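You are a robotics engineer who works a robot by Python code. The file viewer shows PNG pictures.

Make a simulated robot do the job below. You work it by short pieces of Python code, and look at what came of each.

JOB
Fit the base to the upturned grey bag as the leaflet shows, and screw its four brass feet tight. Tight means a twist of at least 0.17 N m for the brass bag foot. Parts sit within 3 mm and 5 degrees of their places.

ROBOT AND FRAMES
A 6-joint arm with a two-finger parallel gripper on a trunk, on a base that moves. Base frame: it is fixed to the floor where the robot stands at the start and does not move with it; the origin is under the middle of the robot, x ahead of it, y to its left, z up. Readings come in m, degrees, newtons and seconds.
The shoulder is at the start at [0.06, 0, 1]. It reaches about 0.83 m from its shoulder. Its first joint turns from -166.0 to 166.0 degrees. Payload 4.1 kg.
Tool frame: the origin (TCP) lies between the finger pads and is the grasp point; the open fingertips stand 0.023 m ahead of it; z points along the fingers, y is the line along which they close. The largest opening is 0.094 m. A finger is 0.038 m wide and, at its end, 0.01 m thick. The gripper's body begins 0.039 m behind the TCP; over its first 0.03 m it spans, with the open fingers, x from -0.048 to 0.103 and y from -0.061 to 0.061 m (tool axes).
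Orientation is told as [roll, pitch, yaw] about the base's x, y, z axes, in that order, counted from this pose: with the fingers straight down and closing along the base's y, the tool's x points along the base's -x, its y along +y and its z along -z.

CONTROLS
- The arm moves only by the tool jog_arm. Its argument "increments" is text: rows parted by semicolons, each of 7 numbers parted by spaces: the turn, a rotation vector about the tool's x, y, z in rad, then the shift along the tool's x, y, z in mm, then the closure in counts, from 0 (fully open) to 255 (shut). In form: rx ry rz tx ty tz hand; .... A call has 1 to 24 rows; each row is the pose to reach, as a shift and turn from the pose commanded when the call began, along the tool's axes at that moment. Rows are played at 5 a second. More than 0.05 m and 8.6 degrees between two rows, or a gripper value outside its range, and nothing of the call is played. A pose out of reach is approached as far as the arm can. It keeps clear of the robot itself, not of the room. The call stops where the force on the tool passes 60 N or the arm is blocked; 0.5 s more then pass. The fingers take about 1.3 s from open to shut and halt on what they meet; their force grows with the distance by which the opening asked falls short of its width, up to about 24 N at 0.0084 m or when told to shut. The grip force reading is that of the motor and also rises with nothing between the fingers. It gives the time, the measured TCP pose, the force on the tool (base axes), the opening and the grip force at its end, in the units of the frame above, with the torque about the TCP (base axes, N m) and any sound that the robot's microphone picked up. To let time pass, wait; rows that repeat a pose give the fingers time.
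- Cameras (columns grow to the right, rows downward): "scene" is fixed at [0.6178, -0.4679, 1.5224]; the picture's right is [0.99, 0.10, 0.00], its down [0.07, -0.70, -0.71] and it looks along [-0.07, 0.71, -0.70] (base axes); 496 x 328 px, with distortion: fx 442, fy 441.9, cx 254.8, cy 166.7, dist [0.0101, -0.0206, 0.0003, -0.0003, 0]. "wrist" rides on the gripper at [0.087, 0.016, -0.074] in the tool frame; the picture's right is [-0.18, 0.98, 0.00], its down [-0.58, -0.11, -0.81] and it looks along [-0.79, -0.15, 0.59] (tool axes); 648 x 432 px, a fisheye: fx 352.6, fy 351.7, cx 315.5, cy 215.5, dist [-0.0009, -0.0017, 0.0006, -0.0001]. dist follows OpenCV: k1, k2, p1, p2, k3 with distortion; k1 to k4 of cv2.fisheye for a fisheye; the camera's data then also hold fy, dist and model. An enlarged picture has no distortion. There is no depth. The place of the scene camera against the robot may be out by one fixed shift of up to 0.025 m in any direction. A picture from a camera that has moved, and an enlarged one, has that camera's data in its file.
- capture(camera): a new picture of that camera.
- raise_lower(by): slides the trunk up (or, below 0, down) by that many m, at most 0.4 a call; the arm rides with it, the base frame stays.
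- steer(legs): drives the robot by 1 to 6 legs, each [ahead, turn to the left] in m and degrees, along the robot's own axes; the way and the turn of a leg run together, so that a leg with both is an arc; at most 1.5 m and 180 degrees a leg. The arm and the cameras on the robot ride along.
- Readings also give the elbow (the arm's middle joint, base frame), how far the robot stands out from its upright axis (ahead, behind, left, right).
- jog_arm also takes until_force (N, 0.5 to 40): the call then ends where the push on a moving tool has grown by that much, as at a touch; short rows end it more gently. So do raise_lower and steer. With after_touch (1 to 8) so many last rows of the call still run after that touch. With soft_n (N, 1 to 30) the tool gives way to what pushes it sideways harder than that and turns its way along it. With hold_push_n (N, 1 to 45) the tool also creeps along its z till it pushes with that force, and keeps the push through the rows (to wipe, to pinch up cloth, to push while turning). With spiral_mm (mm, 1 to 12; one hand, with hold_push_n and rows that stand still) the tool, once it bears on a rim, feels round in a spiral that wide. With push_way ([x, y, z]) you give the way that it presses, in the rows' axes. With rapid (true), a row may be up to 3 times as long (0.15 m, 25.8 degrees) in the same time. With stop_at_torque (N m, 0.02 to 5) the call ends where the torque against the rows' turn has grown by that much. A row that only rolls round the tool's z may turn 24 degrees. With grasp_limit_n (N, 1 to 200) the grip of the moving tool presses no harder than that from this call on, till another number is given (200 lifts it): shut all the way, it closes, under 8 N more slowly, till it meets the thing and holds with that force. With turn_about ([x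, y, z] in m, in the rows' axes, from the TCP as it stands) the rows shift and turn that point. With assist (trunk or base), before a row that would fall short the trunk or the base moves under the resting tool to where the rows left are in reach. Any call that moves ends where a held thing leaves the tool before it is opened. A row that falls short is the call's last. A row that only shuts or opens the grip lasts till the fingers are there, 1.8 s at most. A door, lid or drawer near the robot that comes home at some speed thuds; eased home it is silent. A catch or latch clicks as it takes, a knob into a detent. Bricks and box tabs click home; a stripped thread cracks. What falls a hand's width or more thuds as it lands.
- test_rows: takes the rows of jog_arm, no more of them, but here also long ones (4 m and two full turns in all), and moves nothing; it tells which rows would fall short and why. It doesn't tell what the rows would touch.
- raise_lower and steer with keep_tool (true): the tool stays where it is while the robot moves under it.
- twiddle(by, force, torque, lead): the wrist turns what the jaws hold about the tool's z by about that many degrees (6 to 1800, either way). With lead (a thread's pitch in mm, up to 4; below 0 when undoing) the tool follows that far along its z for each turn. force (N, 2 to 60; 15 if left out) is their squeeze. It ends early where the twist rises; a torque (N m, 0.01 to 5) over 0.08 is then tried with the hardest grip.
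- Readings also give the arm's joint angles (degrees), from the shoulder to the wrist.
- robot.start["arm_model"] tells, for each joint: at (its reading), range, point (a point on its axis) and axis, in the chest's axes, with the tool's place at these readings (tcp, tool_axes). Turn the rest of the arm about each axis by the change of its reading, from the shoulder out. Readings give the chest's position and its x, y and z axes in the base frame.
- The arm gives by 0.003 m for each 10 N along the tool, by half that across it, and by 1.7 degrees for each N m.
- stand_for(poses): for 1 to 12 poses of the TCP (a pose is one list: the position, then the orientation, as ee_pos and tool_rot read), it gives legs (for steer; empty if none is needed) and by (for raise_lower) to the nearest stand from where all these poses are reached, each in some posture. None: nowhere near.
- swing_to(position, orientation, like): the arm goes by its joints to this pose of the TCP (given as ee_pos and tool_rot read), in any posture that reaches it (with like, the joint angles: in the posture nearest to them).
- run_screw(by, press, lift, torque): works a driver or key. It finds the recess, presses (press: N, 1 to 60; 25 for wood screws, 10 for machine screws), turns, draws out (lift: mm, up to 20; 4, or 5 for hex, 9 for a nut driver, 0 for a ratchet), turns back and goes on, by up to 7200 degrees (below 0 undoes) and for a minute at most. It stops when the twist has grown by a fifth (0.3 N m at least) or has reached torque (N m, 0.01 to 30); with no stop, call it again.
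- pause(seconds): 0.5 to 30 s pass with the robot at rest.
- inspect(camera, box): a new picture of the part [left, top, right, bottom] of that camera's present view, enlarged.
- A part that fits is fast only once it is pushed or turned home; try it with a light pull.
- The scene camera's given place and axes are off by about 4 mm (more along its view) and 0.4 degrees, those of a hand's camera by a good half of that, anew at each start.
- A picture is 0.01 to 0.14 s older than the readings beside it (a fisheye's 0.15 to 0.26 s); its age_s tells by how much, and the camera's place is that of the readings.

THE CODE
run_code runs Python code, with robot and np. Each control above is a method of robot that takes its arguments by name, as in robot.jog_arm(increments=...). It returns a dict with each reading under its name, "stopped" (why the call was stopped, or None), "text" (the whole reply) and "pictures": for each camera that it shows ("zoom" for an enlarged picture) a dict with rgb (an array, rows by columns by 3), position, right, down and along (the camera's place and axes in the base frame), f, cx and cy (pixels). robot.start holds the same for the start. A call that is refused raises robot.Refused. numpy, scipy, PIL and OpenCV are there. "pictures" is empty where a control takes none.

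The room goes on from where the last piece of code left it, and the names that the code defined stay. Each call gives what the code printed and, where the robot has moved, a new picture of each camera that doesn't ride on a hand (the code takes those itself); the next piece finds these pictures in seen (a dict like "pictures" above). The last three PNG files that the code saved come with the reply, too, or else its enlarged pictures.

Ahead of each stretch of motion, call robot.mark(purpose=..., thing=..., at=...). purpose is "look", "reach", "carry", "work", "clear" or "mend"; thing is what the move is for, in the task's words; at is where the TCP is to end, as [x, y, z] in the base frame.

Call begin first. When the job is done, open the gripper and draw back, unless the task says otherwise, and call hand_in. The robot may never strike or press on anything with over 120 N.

Request:
begin()

```text
The code runs in /workdir/runs/start0.
clock: 0.0
ee_pos: [0.427, 0.0519, 1.1096]
tool_rot: [0.0, -0.1, 0.0]
ft_force: [-0.1, 0.0, -0.3]
wrist_torque: [-0.02, 0.03, -0.02]
gripper_width: 0.0938
grasp_force: 0.1
joint angles: [-8.2, -0.6, 0.0, 101.2, 0.0, 79.4, 8.2]
elbow: [0.0915, 0.0063, 1.3119]
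trunk travel left (down, up): [-0.43, 0.16]
robot x, y, heading: [-0.0006, -0.0001, 0.1]
stands out: [0.475, 0.255, 0.276, 0.268]
chest position: [0.0012, -0.0004, 0.9995]
chest axes: [[1.0, 0.0, 0.0], [0.0, 1.0, -0.0001], [0.0, 0.0001, 1.0]]
at 0 s; pictures: scene
```

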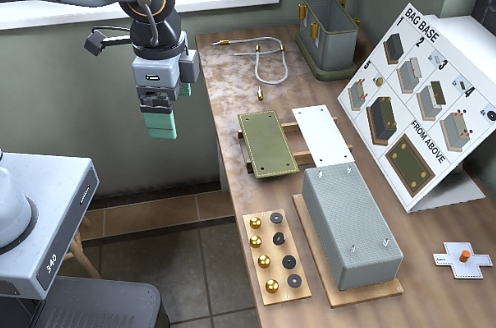

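```python
from PIL import Image
print(robot.start.keys())
print(robot.start['arm_model'])
p=robot.start['pictures']['scene']
print({k:v for k,v in p.items() if k!='rgb'})
def save(r,name,key=None):
    pic=r['pictures']; key=key or list(pic)[0]
    Image.fromarray(np.asarray(pic[key]['rgb']).astype('uint8')).save(name); return pic[key]
z1=save(robot.inspect(camera='scene',box=[335,0,496,215]),'a.png')
z2=save(robot.inspect(camera='scene',box=[225,95,385,205]),'b.png')
z3=save(robot.inspect(camera='scene',box=[230,155,420,315]),'c.png')
print({k:v for k,v in z1.items() if k!='rgb'}, z1['rgb'].shape)
```

```text
dict_keys(['stopped', 'text', 'clock', 'ee_pos', 'tool_rot', 'ft_force', 'wrist_torque', 'gripper_width', 'grasp_force', 'joint angles', 'elbow', 'trunk travel left (down, up)', 'robot x, y, heading', 'stands out', 'chest position', 'chest axes', 'pictures', 'arm_model'])
{'at': [-8.16, -0.64, 0.0, 101.22, 0.0, 79.42, 8.16], 'range': [[-164.0, 164.0], [-84.0, 118.0], [0.0, 0.0], [2.0, 147.0], [-164.0, 164.0], [-115.0, 115.0], [-172.0, 172.0]], 'point': [[0.06, -0.0001, -0.1608], [0.06, -0.0001, 0.0001], [0.059, -0.0002, 0.0937], [0.0924, 0.0046, 0.3126], [0.2039, 0.0205, 0.3284], [0.4267, 0.0525, 0.2864], [0.4268, 0.0525, 0.2164]], 'axis': [[0.0, 0.0001, -1.0], [-0.1419, 0.9899, 0.0001], [0.0, 0.0, 0.0], [-0.1419, 0.9899, 0.0001], [0.973, 0.1395, -0.1836], [-0.1419, 0.9899, 0.0], [0.0, 0.0, -1.0]], 'slides': [False, False, False, False, False, False, False], 'tcp': [0.4268, 0.0525, 0.1094], 'tool_axes': [[-1.0, -0.0001, 0.0], [-0.0001, 1.0, 0.0], [0.0, 0.0, -1.0]]}
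{'position': array([ 0.6178, -0.4679,  1.5224]), 'right': array([0.995 , 0.0996, 0.    ]), 'down': array([ 0.07  , -0.6998, -0.7109]), 'along': array([-0.0708,  0.7074, -0.7033]), 'f': 442.0, 'cx': 254.8, 'cy': 166.7, 'fy': 441.9, 'dist': array([ 0.0101, -0.0206,  0.0003, -0.0003,  0.    ]), 'model': 'radial', 'age_s': 0.035}
{'position': array([ 0.6178, -0.4679,  1.5224]), 'right': array([0.995 , 0.0996, 0.    ]), 'down': array([ 0.07  , -0.6998, -0.7109]), 'along': array([-0.0708,  0.7074, -0.7033]), 'f': 666.3, 'cx': 110.1, 'cy': 251.4, 'age_s': 0.035} (324, 496, 3)
at 0 s; pictures: a.png, b.png, c.png
```

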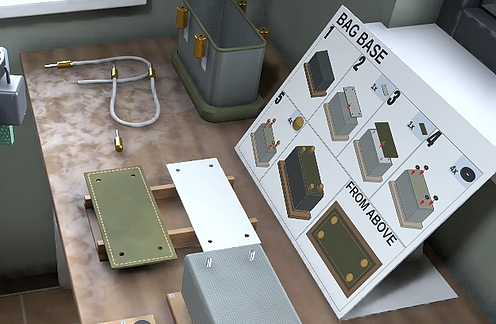

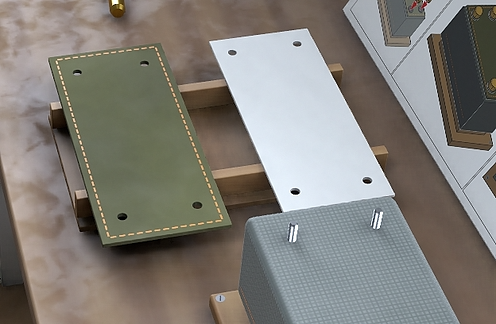

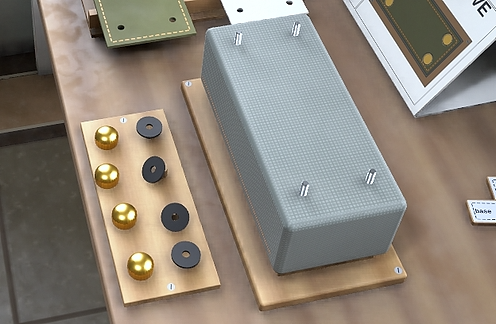

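```python
def zoom(box,name=None,cam='scene',up=2):
    r=robot.inspect(camera=cam,box=box); p=r['pictures']['zoom']
    if name:
        im=Image.fromarray(np.asarray(p['rgb']).astype('uint8'))
        im.resize((im.width*up,im.height*up),Image.LANCZOS).save(name)
    return p
zoom([375,10,465,100],'a.png');zoom([410,55,496,160],'b.png');zoom([335,55,425,150],'c.png')
```

```text
at 0 s; pictures: a.png, b.png, c.png
```

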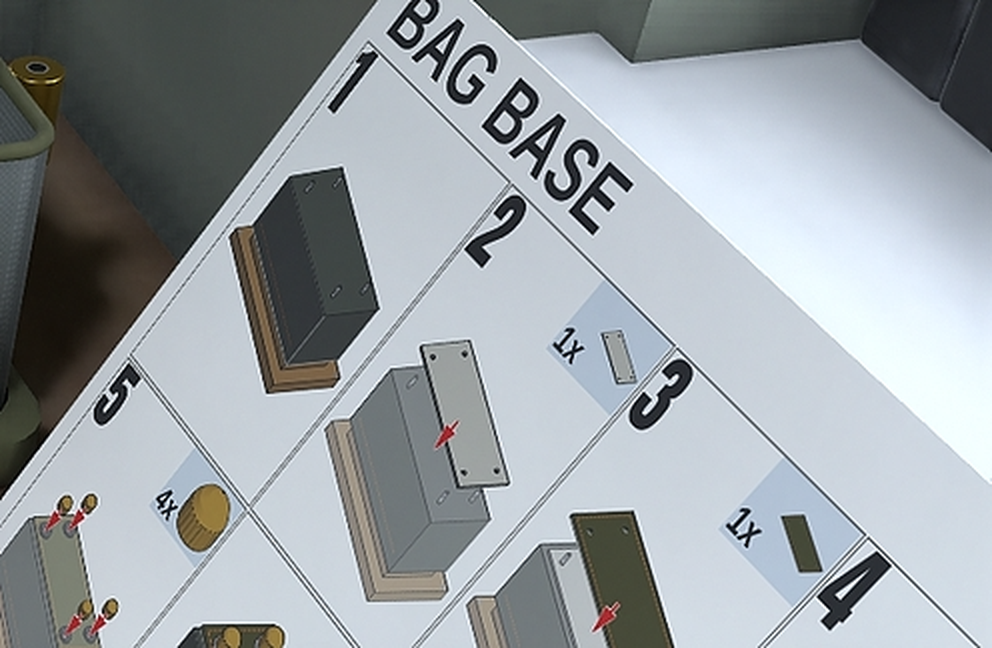

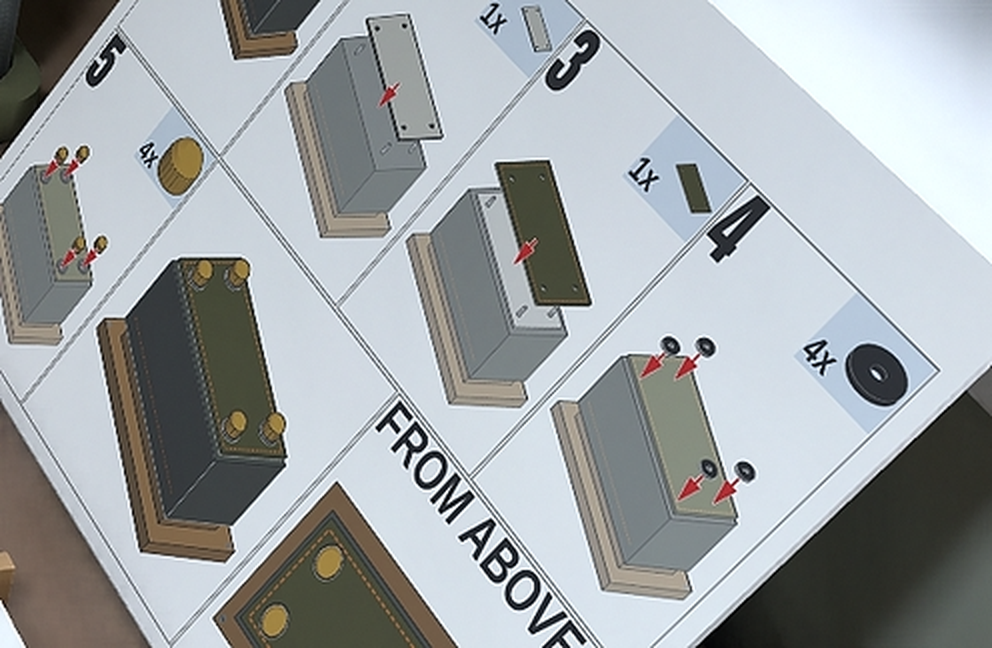

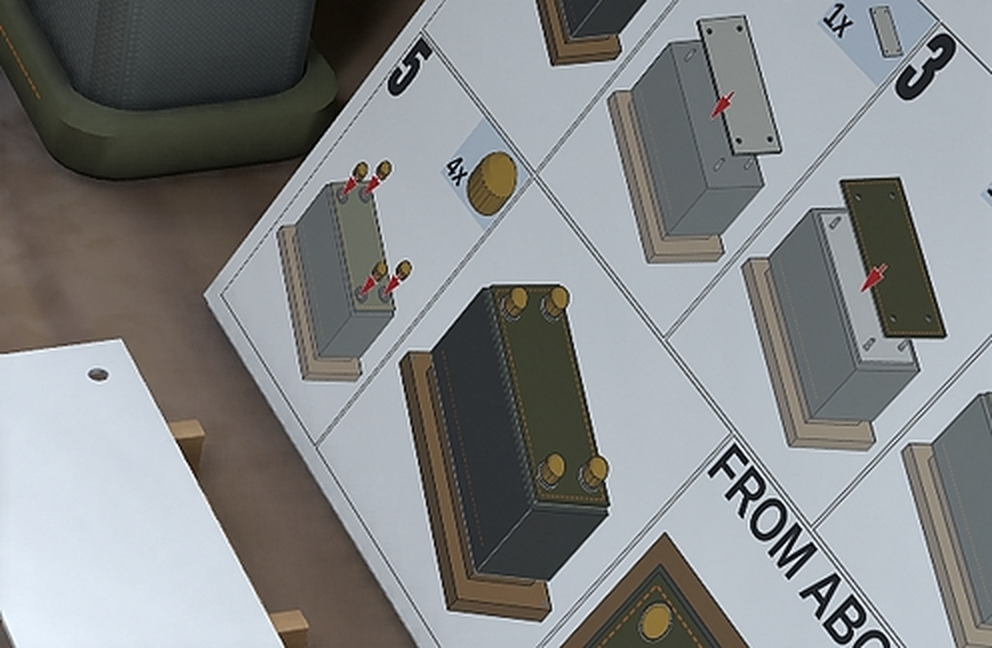

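```python
zoom([375,125,450,205],'a.png');zp=zoom([240,205,315,305],'b.png')
r=robot.capture(camera='wrist'); w0=r['pictures']['wrist']
Image.fromarray(w0['rgb']).resize((1296,864)).save('c.png')
print({k:v for k,v in w0.items() if k!='rgb'})
```

```text
{'position': array([0.3385, 0.0702, 1.1828]), 'right': array([ 0.1841,  0.9829, -0.0015]), 'down': array([ 0.5816, -0.1077,  0.8063]), 'along': array([ 0.7924, -0.1494, -0.5915]), 'f': 352.6, 'cx': 315.5, 'cy': 215.5, 'fy': 351.7, 'dist': array([-0.0009, -0.0017,  0.0006, -0.0001]), 'model': 'fisheye', 'age_s': 0.253}
at 0 s; pictures: a.png, b.png, c.png
```

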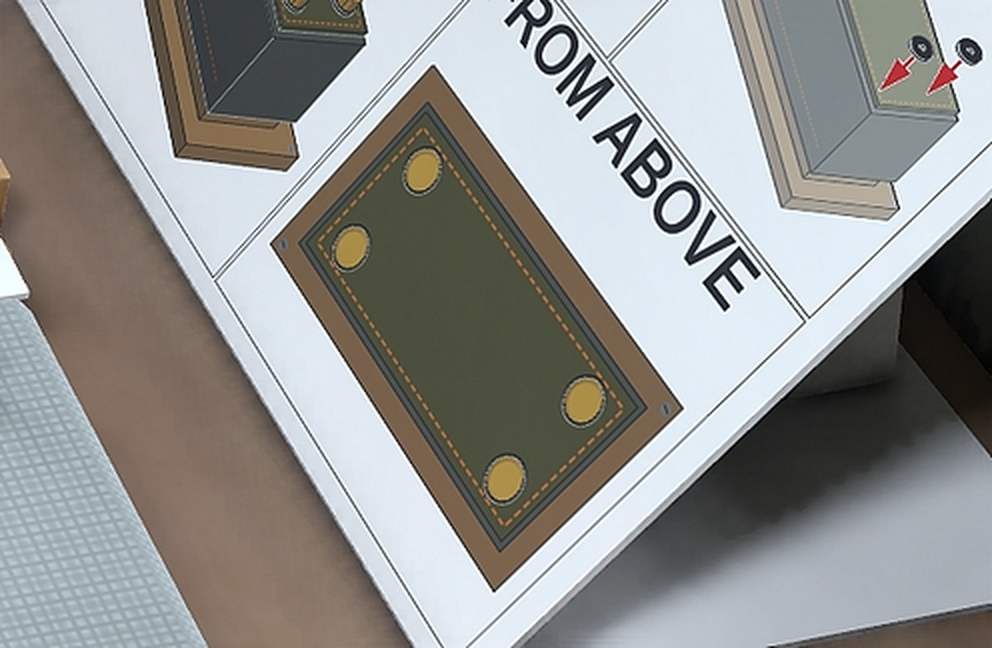

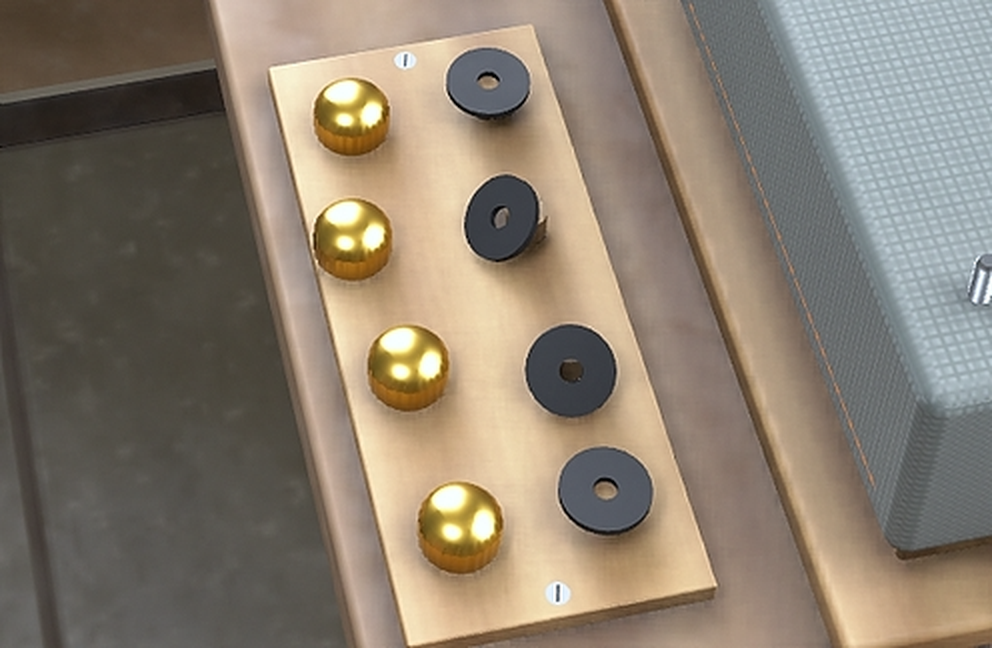

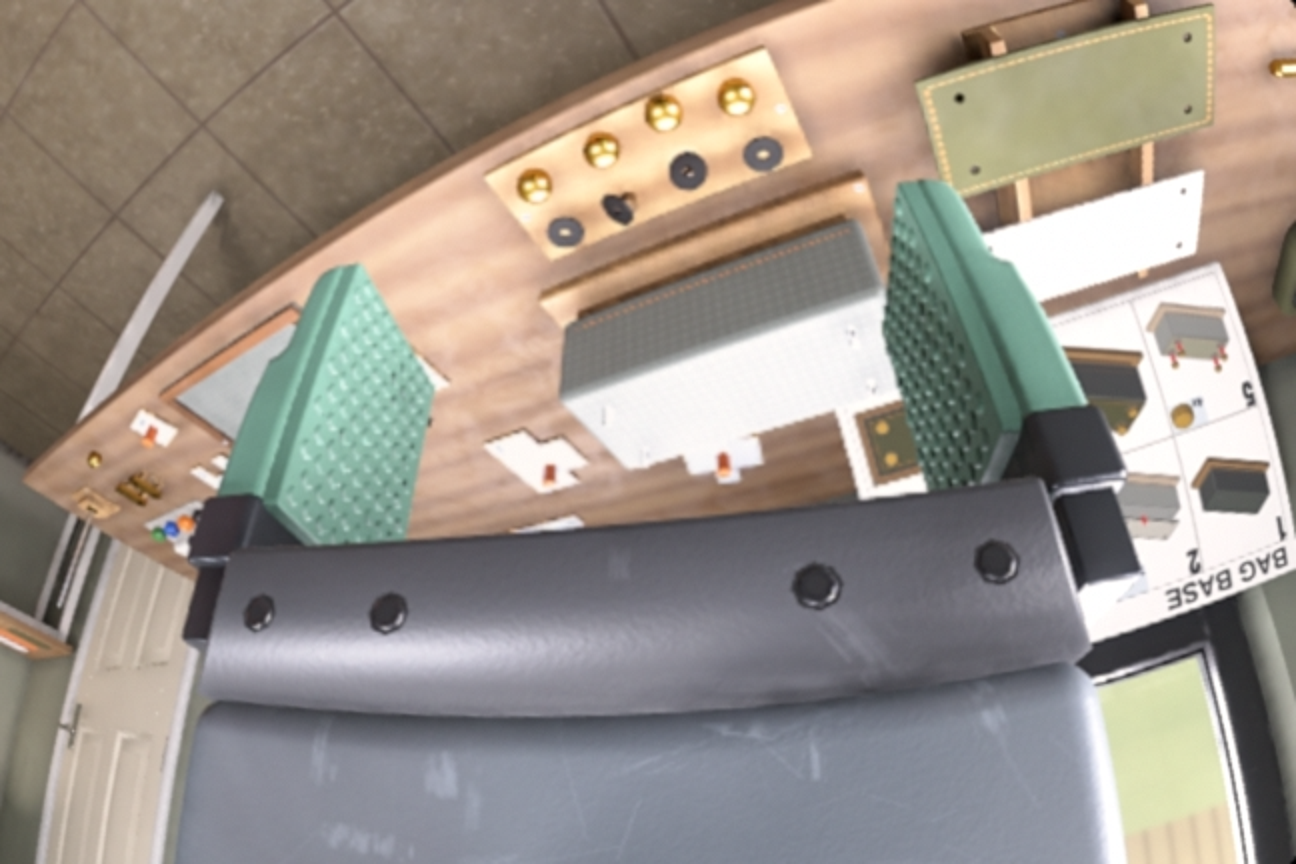

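```python
wz1=zoom([235,15,415,135],'a.png','wrist');wz2=zoom([445,0,625,155],'b.png','wrist');wz3=zoom([265,100,465,245],'c.png','wrist')
for w in (wz1,wz2,wz3): print({k:v for k,v in w.items() if k!='rgb'}, w['rgb'].shape)
```

```text
{'position': array([0.3385, 0.0702, 1.1828]), 'right': array([ 0.1841,  0.9829, -0.0015]), 'down': array([ 0.5816, -0.1077,  0.8063]), 'along': array([ 0.7924, -0.1494, -0.5915]), 'f': 1098.0, 'cx': 287.8, 'cy': 815.4, 'age_s': 0.253} (648, 648, 3)
{'position': array([0.3385, 0.0702, 1.1828]), 'right': array([ 0.1841,  0.9829, -0.0015]), 'down': array([ 0.5816, -0.1077,  0.8063]), 'along': array([ 0.7924, -0.1494, -0.5915]), 'f': 578.1, 'cx': -224.9, 'cy': 681.0, 'age_s': 0.253} (648, 648, 3)
{'position': array([0.3385, 0.0702, 1.1828]), 'right': array([ 0.1841,  0.9829, -0.0015]), 'down': array([ 0.5816, -0.1077,  0.8063]), 'along': array([ 0.7924, -0.1494, -0.5915]), 'f': 1045.7, 'cx': 156.4, 'cy': 467.5, 'age_s': 0.253} (648, 648, 3)
at 0 s; pictures: a.png, b.png, c.png
```

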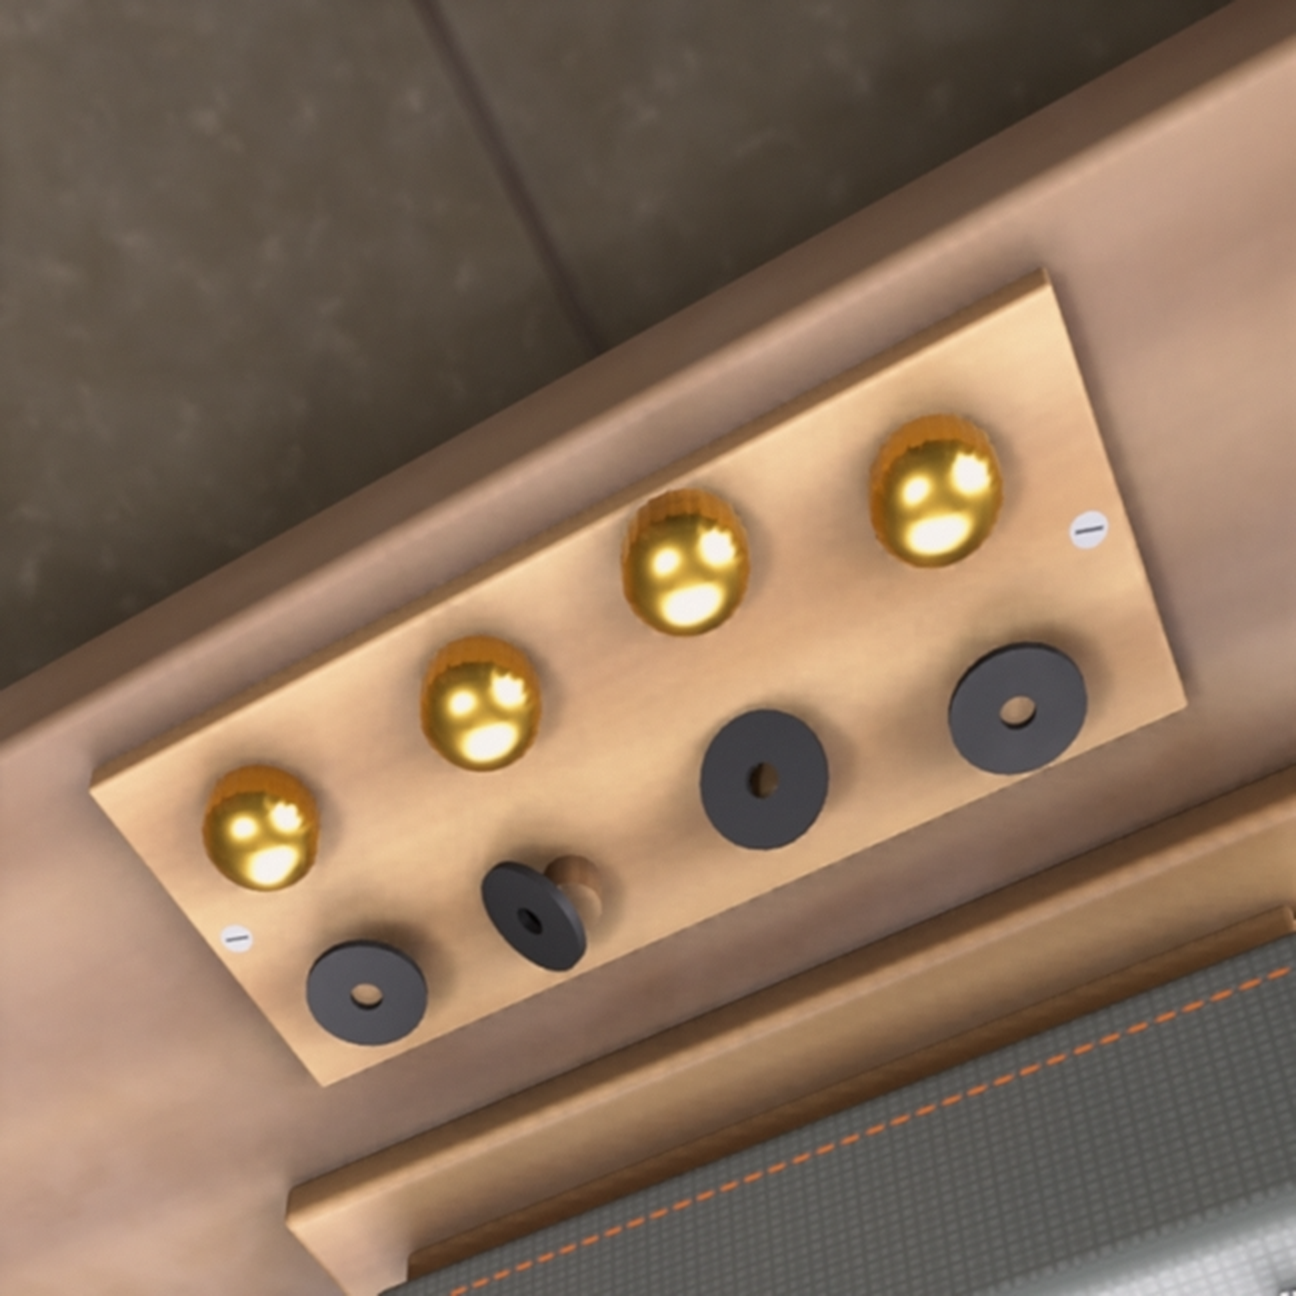

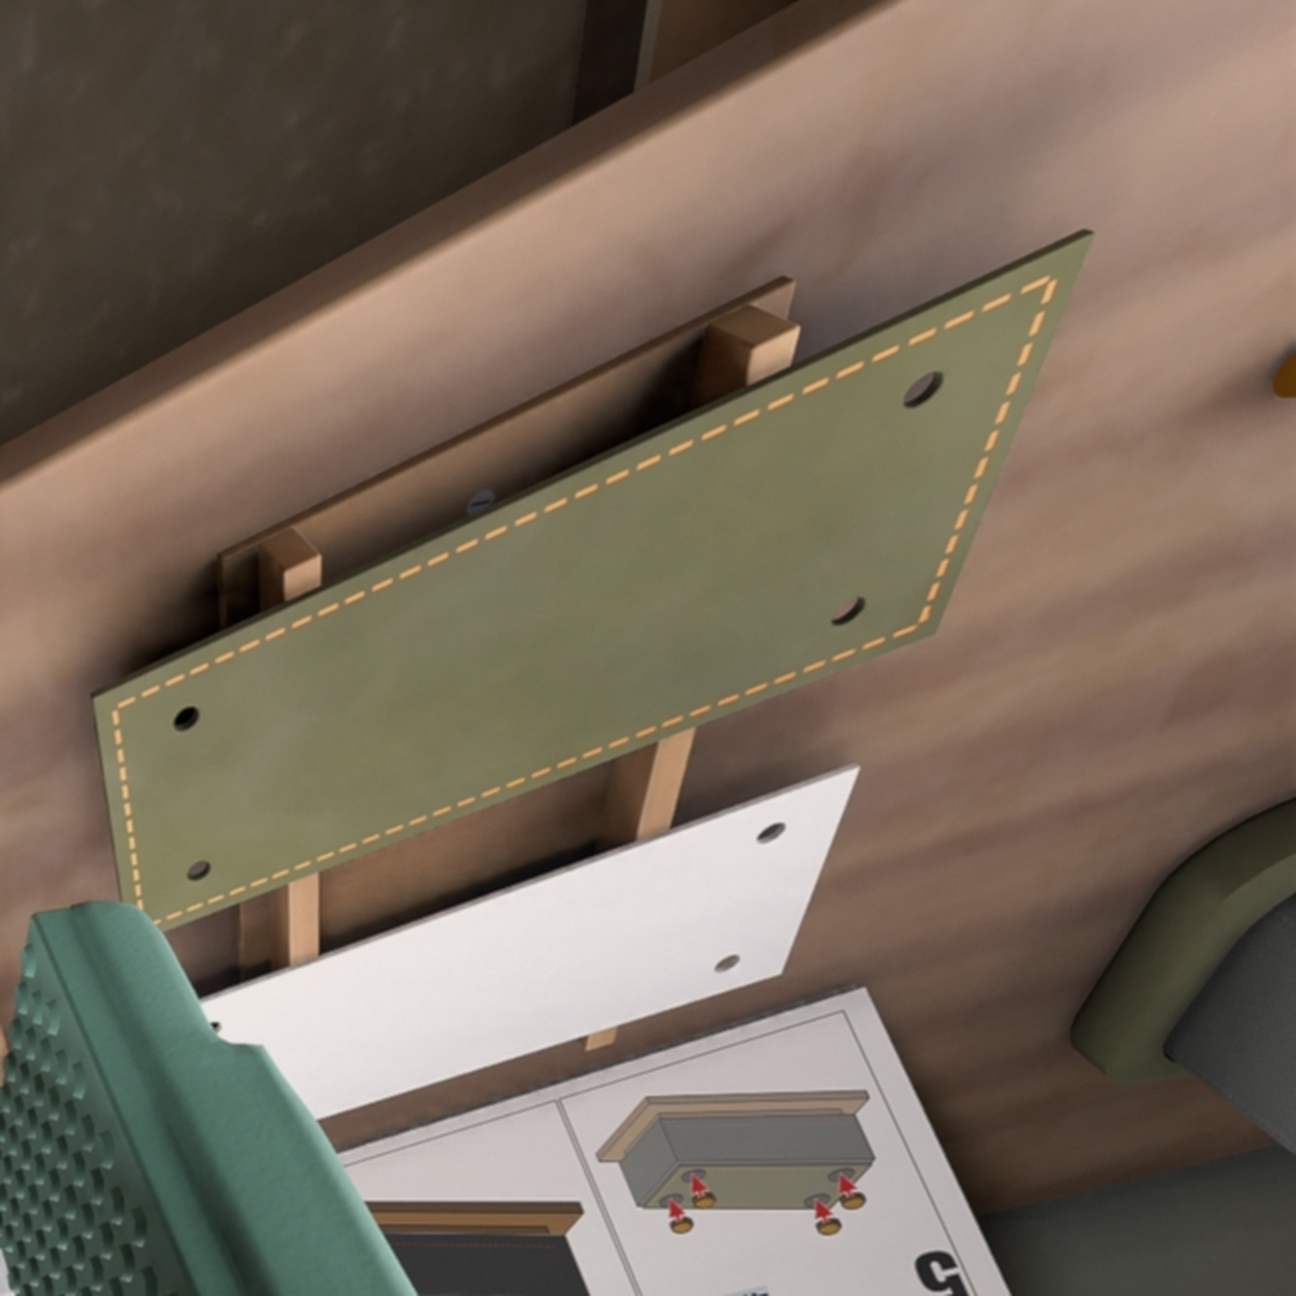

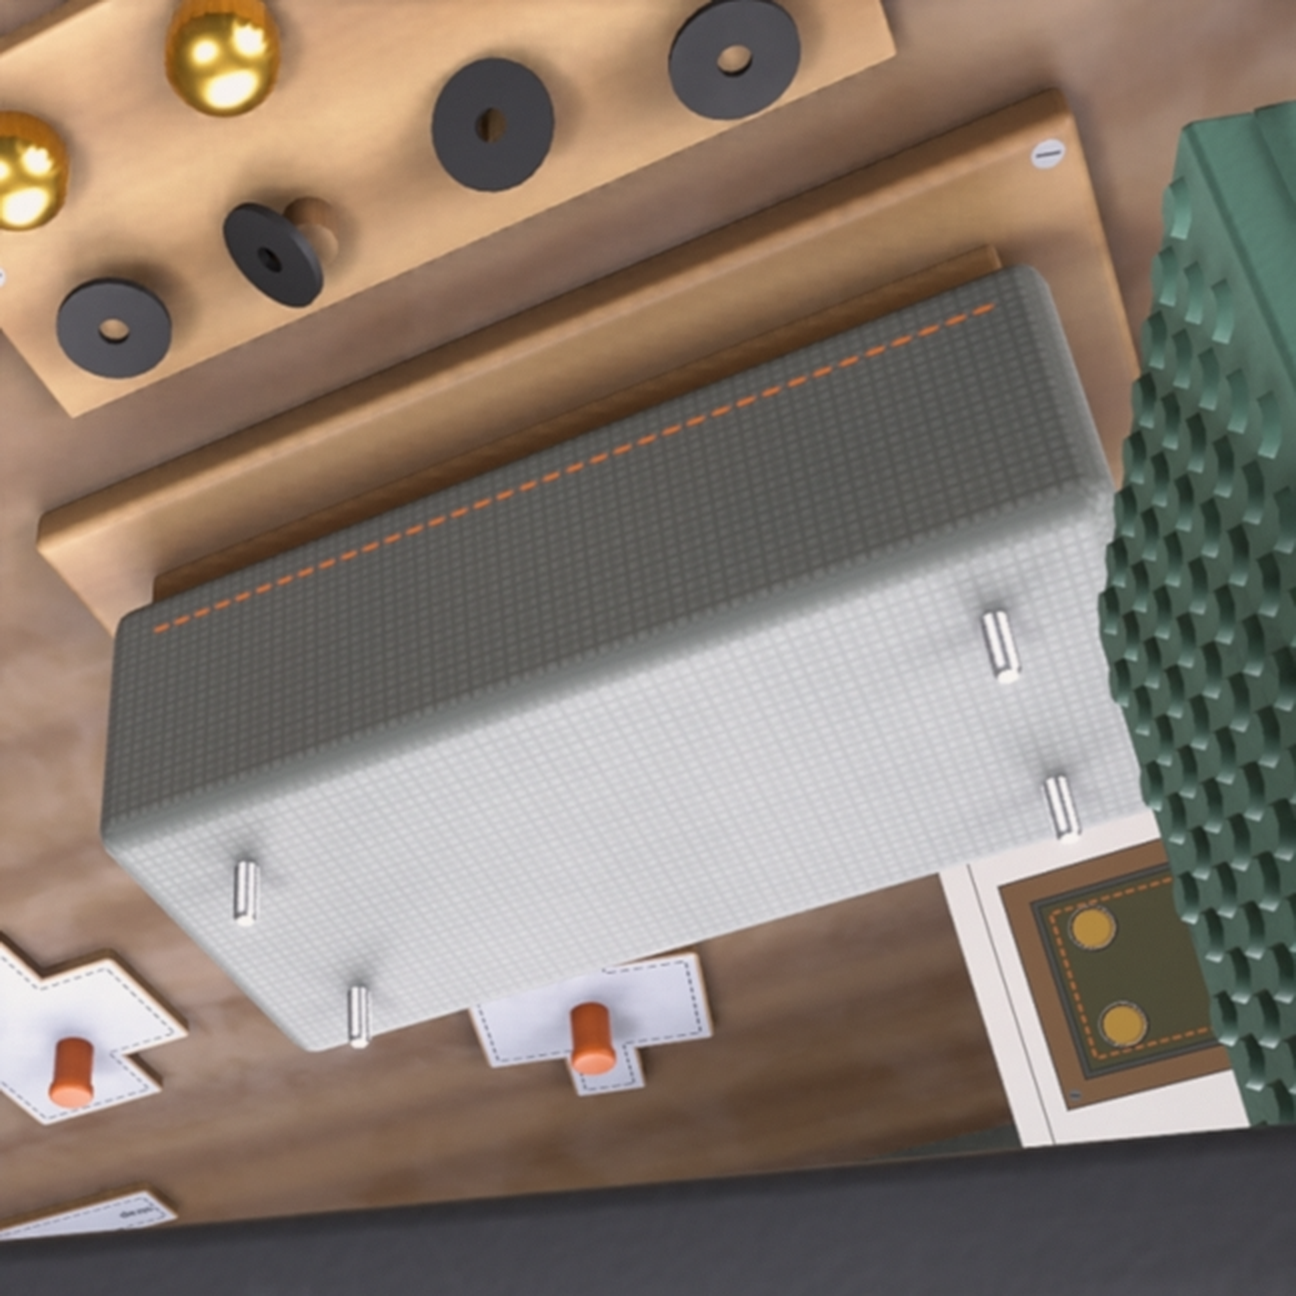

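```python
sz_bag=zoom([300,160,410,262],'a.png');sz_g=zoom([230,105,305,185],'b.png');sz_w=zoom([285,100,360,175],'c.png')
def ray(p,u,v,up=1):
    u=(u+0.5)/up-0.5; v=(v+0.5)/up-0.5
    x=(u-p['cx'])/p['f']; y=(v-p['cy'])/p.get('fy',p['f'])
    if p.get('model')=='fisheye':
        import cv2
        K=np.array([[p['f'],0,p['cx']],[0,p['fy'],p['cy']],[0,0,1]])
        x,y=cv2.fisheye.undistortPoints(np.array([[[u,v]]],float),K,np.array(p['dist'],float)).ravel()
    d=x*np.array(p['right'])+y*np.array(p['down'])+np.array(p['along'])
    return np.array(p['position'],float),d/np.linalg.norm(d)
def tri(*rays):
    A=np.zeros((3,3));b=np.zeros(3)
    for o,d in rays:
        M=np.eye(3)-np.outer(d,d);A+=M;b+=M@o
    X=np.linalg.solve(A,b)
    return X,[float(np.linalg.norm(np.cross(X-o,d))) for o,d in rays]
def atz(r,z):
    o,d=r;return o+d*(z-o[2])/d[2]
def proj(p,X,up=1):
    D=np.asarray(X,float)-p['position'];x=D@p['right'];y=D@p['down'];z=D@p['along']
    if p.get('model')=='fisheye':
        r=np.hypot(x,y);th=np.arctan2(r,z);k=p['dist'];td=th*(1+k[0]*th**2+k[1]*th**4+k[2]*th**6+k[3]*th**8)
        u=p['cx']+p['f']*td*x/r;v=p['cy']+p['fy']*td*y/r
    else:
        u=p['cx']+p['f']*x/z;v=p['cy']+p.get('fy',p['f'])*y/z
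    return (np.stack([u,v],-1)+0.5)*up-0.5
np.set_printoptions(precision=4,suppress=True,linewidth=150)
```

```text
at 0 s; pictures: a.png, b.png, c.png
```

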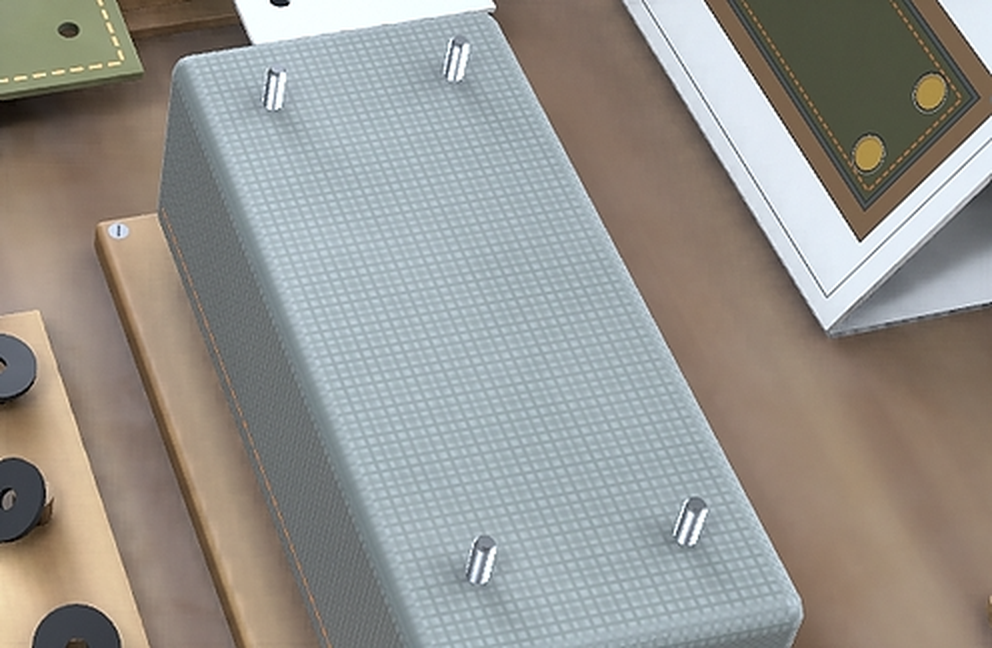

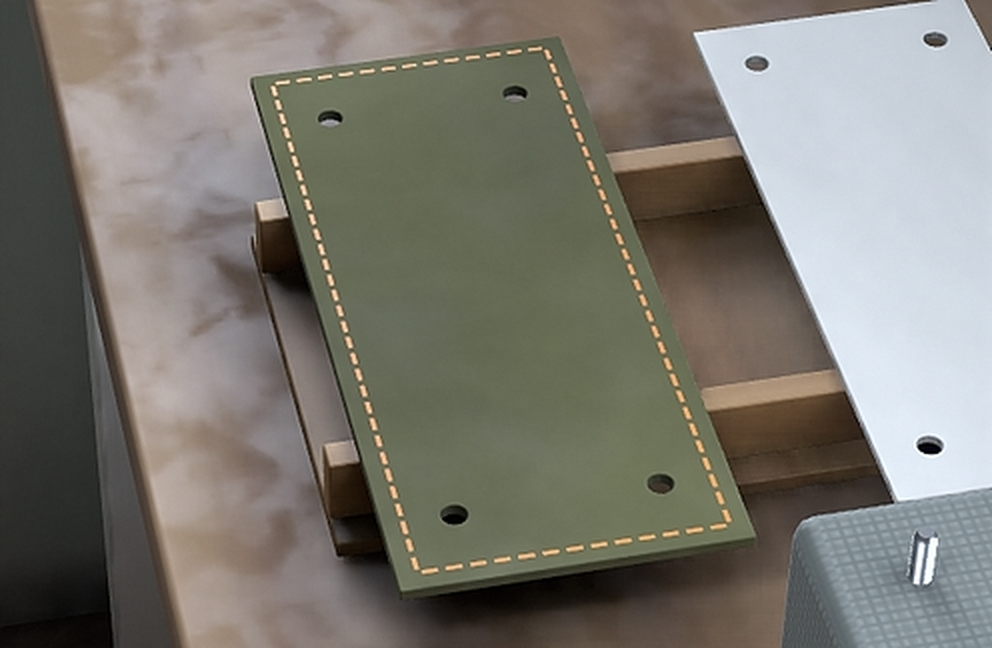

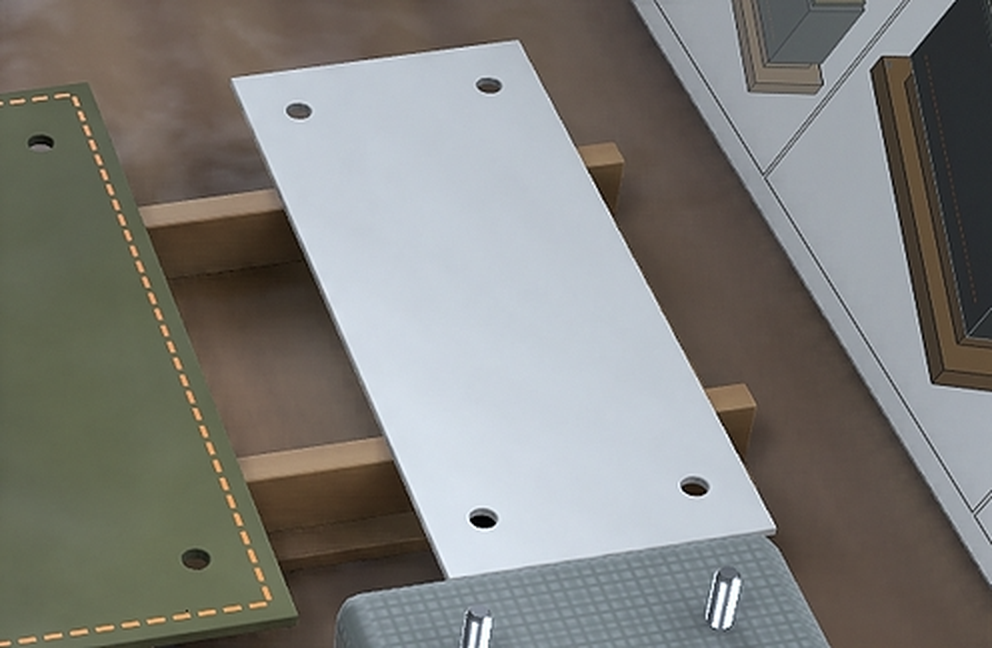

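```python
pairs={
'stud_NL_top':((sz_bag,277,74),(wz3,1008,676)), # near robot, left(+y)
'stud_FL_top':((sz_bag,460,43),(wz3,1069,834)),
'stud_NR_top':((sz_bag,485,544),(wz3,245,919)),
'stud_FR_top':((sz_bag,696,505),(wz3,359,1042)),
'stud_NL_bot':((sz_bag,272,104),(wz3,995,618)),
'stud_FL_bot':((sz_bag,453,75),(wz3,1057,782)),
'stud_NR_bot':((sz_bag,478,577),(wz3,247,868)),
'stud_FR_bot':((sz_bag,685,538),(wz3,358,992)),
'bagscrew':((sz_bag,118,231),(wz3,1048,154)),
'g_NL':((sz_g,330,118),(wz2,923,389)),
'g_FL':((sz_g,515,93),(wz2,848,610)),
'g_NR':((sz_g,454,515),(wz2,186,718)),
'g_FR':((sz_g,661,483),(wz2,198,870)),
'gc_NL':((sz_g,251,77),(wz2,1093,234)),
'gc_FL':((sz_g,559,37),(wz2,935,634)),
'gc_NR':((sz_g,400,592),(wz2,93,699)),
'w_NL':((sz_w,298,110),(wz2,771,832)),
'w_FL':((sz_w,489,85),(wz2,727,963)),
'wc_NL':((sz_w,231,78),(wz2,859,767)),
'wc_FL':((sz_w,519,40),(wz2,782,974)),
'trayscrewL':((zp,405,61),(wz1,1089,530)),
'trayscrewR':((zp,558,593),(wz1,237,939)),
'trayNL':((zp,270,69),(wz1,1049,281)),
'trayFL':((zp,532,25),(wz1,1187,704)),
'trayFR':((zp,717,586),(wz1,323,1086)),
'wash1':((zp,488,81),(wz1,1018,711)),
'wash2':((zp,500,217),(wz1,764,780)),
'wash3':((zp,571,370),(wz1,529,921)),
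'wash4':((zp,605,488),(wz1,367,995)),
'foot1':((zp,351,116),(wz1,936,491)),
'foot2':((zp,352,238),(wz1,685,562)),
'foot3':((zp,408,367),(wz1,481,703)),
'foot4':((zp,460,527),(wz1,261,828)),
'railNL':((sz_g,256,203),(wz2,800,326)),
}
P0={}
for k,(a,b) in pairs.items():
    X,e=tri(ray(*a,up=2),ray(*b,up=2));P0[k]=X;print(k,X,round(e[0]*1e3,2))
D=lambda a,b:round(np.linalg.norm(P0[a]-P0[b])*1e3,1)
print(D('stud_NL_top','stud_FL_top'),D('stud_NR_top','stud_FR_top'),D('stud_NL_top','stud_NR_top'),D('stud_FL_top','stud_FR_top'))
print(D('g_NL','g_FL'),D('g_NR','g_FR'),D('g_NL','g_NR'),D('g_FL','g_FR'),D('gc_NL','gc_FL'),D('gc_NL','gc_NR'),D('wc_NL','wc_FL'),D('w_NL','w_FL'))
```

```text
stud_NL_top [0.6827 0.1586 0.8874] 9.02
stud_FL_top [0.7408 0.1774 0.8869] 9.89
stud_NR_top [ 0.7362 -0.0148  0.8879] 9.3
stud_FR_top [0.7945 0.0032 0.8879] 9.54
stud_NL_bot [0.6821 0.1593 0.8722] 9.86
stud_FL_bot [0.7406 0.1779 0.8718] 10.11
stud_NR_bot [ 0.7366 -0.0146  0.8722] 9.44
stud_FR_bot [0.7945 0.0033 0.8723] 9.78
bagscrew [0.6373 0.1845 0.7789] 9.89
g_NL [0.5039 0.4192 0.7967] 10.56
g_FL [0.5622 0.4396 0.7944] 10.97
g_NR [0.5577 0.2454 0.7975] 9.95
g_FR [0.616  0.2645 0.796 ] 10.55
gc_NL [0.4763 0.4366 0.7977] 10.45
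gc_FL [0.5748 0.4717 0.7936] 10.77
gc_NR [0.5453 0.2137 0.7985] 9.46
w_NL [0.6398 0.4652 0.7924] 11.28
w_FL [0.6986 0.4842 0.7916] 11.37
wc_NL [0.6189 0.4796 0.7923] 11.11
wc_FL [0.7085 0.5094 0.791 ] 11.14
trayscrewL [0.5699 0.1313 0.7744] 9.26
trayscrewR [ 0.6293 -0.0554  0.7722] 8.99
trayNL [0.5251 0.1243 0.774 ] 9.29
trayFL [0.6112 0.1517 0.7721] 9.85
trayFR [ 0.6746 -0.0484  0.7704] 9.37
wash1 [0.5981 0.1164 0.7851] 9.57
wash2 [0.6052 0.0651 0.7828] 9.26
wash3 [0.6295 0.0114 0.7828] 9.4
wash4 [ 0.641  -0.0278  0.7838] 9.26
foot1 [0.5544 0.1028 0.7799] 9.16
foot2 [0.5592 0.0555 0.7797] 9.11
foot3 [0.5806 0.0113 0.7785] 8.99
foot4 [ 0.5999 -0.0403  0.7778] 8.96
railNL [0.4845 0.3796 0.7938] 10.12
61.0 61.0 181.5 182.3
61.8 61.4 181.9 183.2 104.6 233.2 94.4 61.7
at 0 s; pictures: none, as the robot has not moved
```

```python
sz_f=zoom([130,90,195,145],'a.png')
tcp=np.array(robot.start['ee_pos'])
for sy in (-1,1):
  for sx in (-1,1):
    for t in (0,0.01):
        X=tcp+[sx*0.019,sy*(0.0469+t),-0.023];print(sx,sy,t,proj(sz_f,X,2))
wf=zoom([80,60,600,330],'b.png','wrist')
zoom([0,0,496,328],'c.png')
```

```text
-1 -1 0 [299.056  620.6403]
-1 -1 0.01 [277.0273 673.8069]
1 -1 0 [595.7577 640.7131]
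1 -1 0.01 [576.8857 694.3208]
-1 1 0 [484.6778 172.6398]
-1 1 0.01 [502.4745 129.6873]
1 1 0 [754.7126 189.1865]
1 1 0.01 [769.9463 145.9138]
at 0 s; pictures: a.png, b.png, c.png
```

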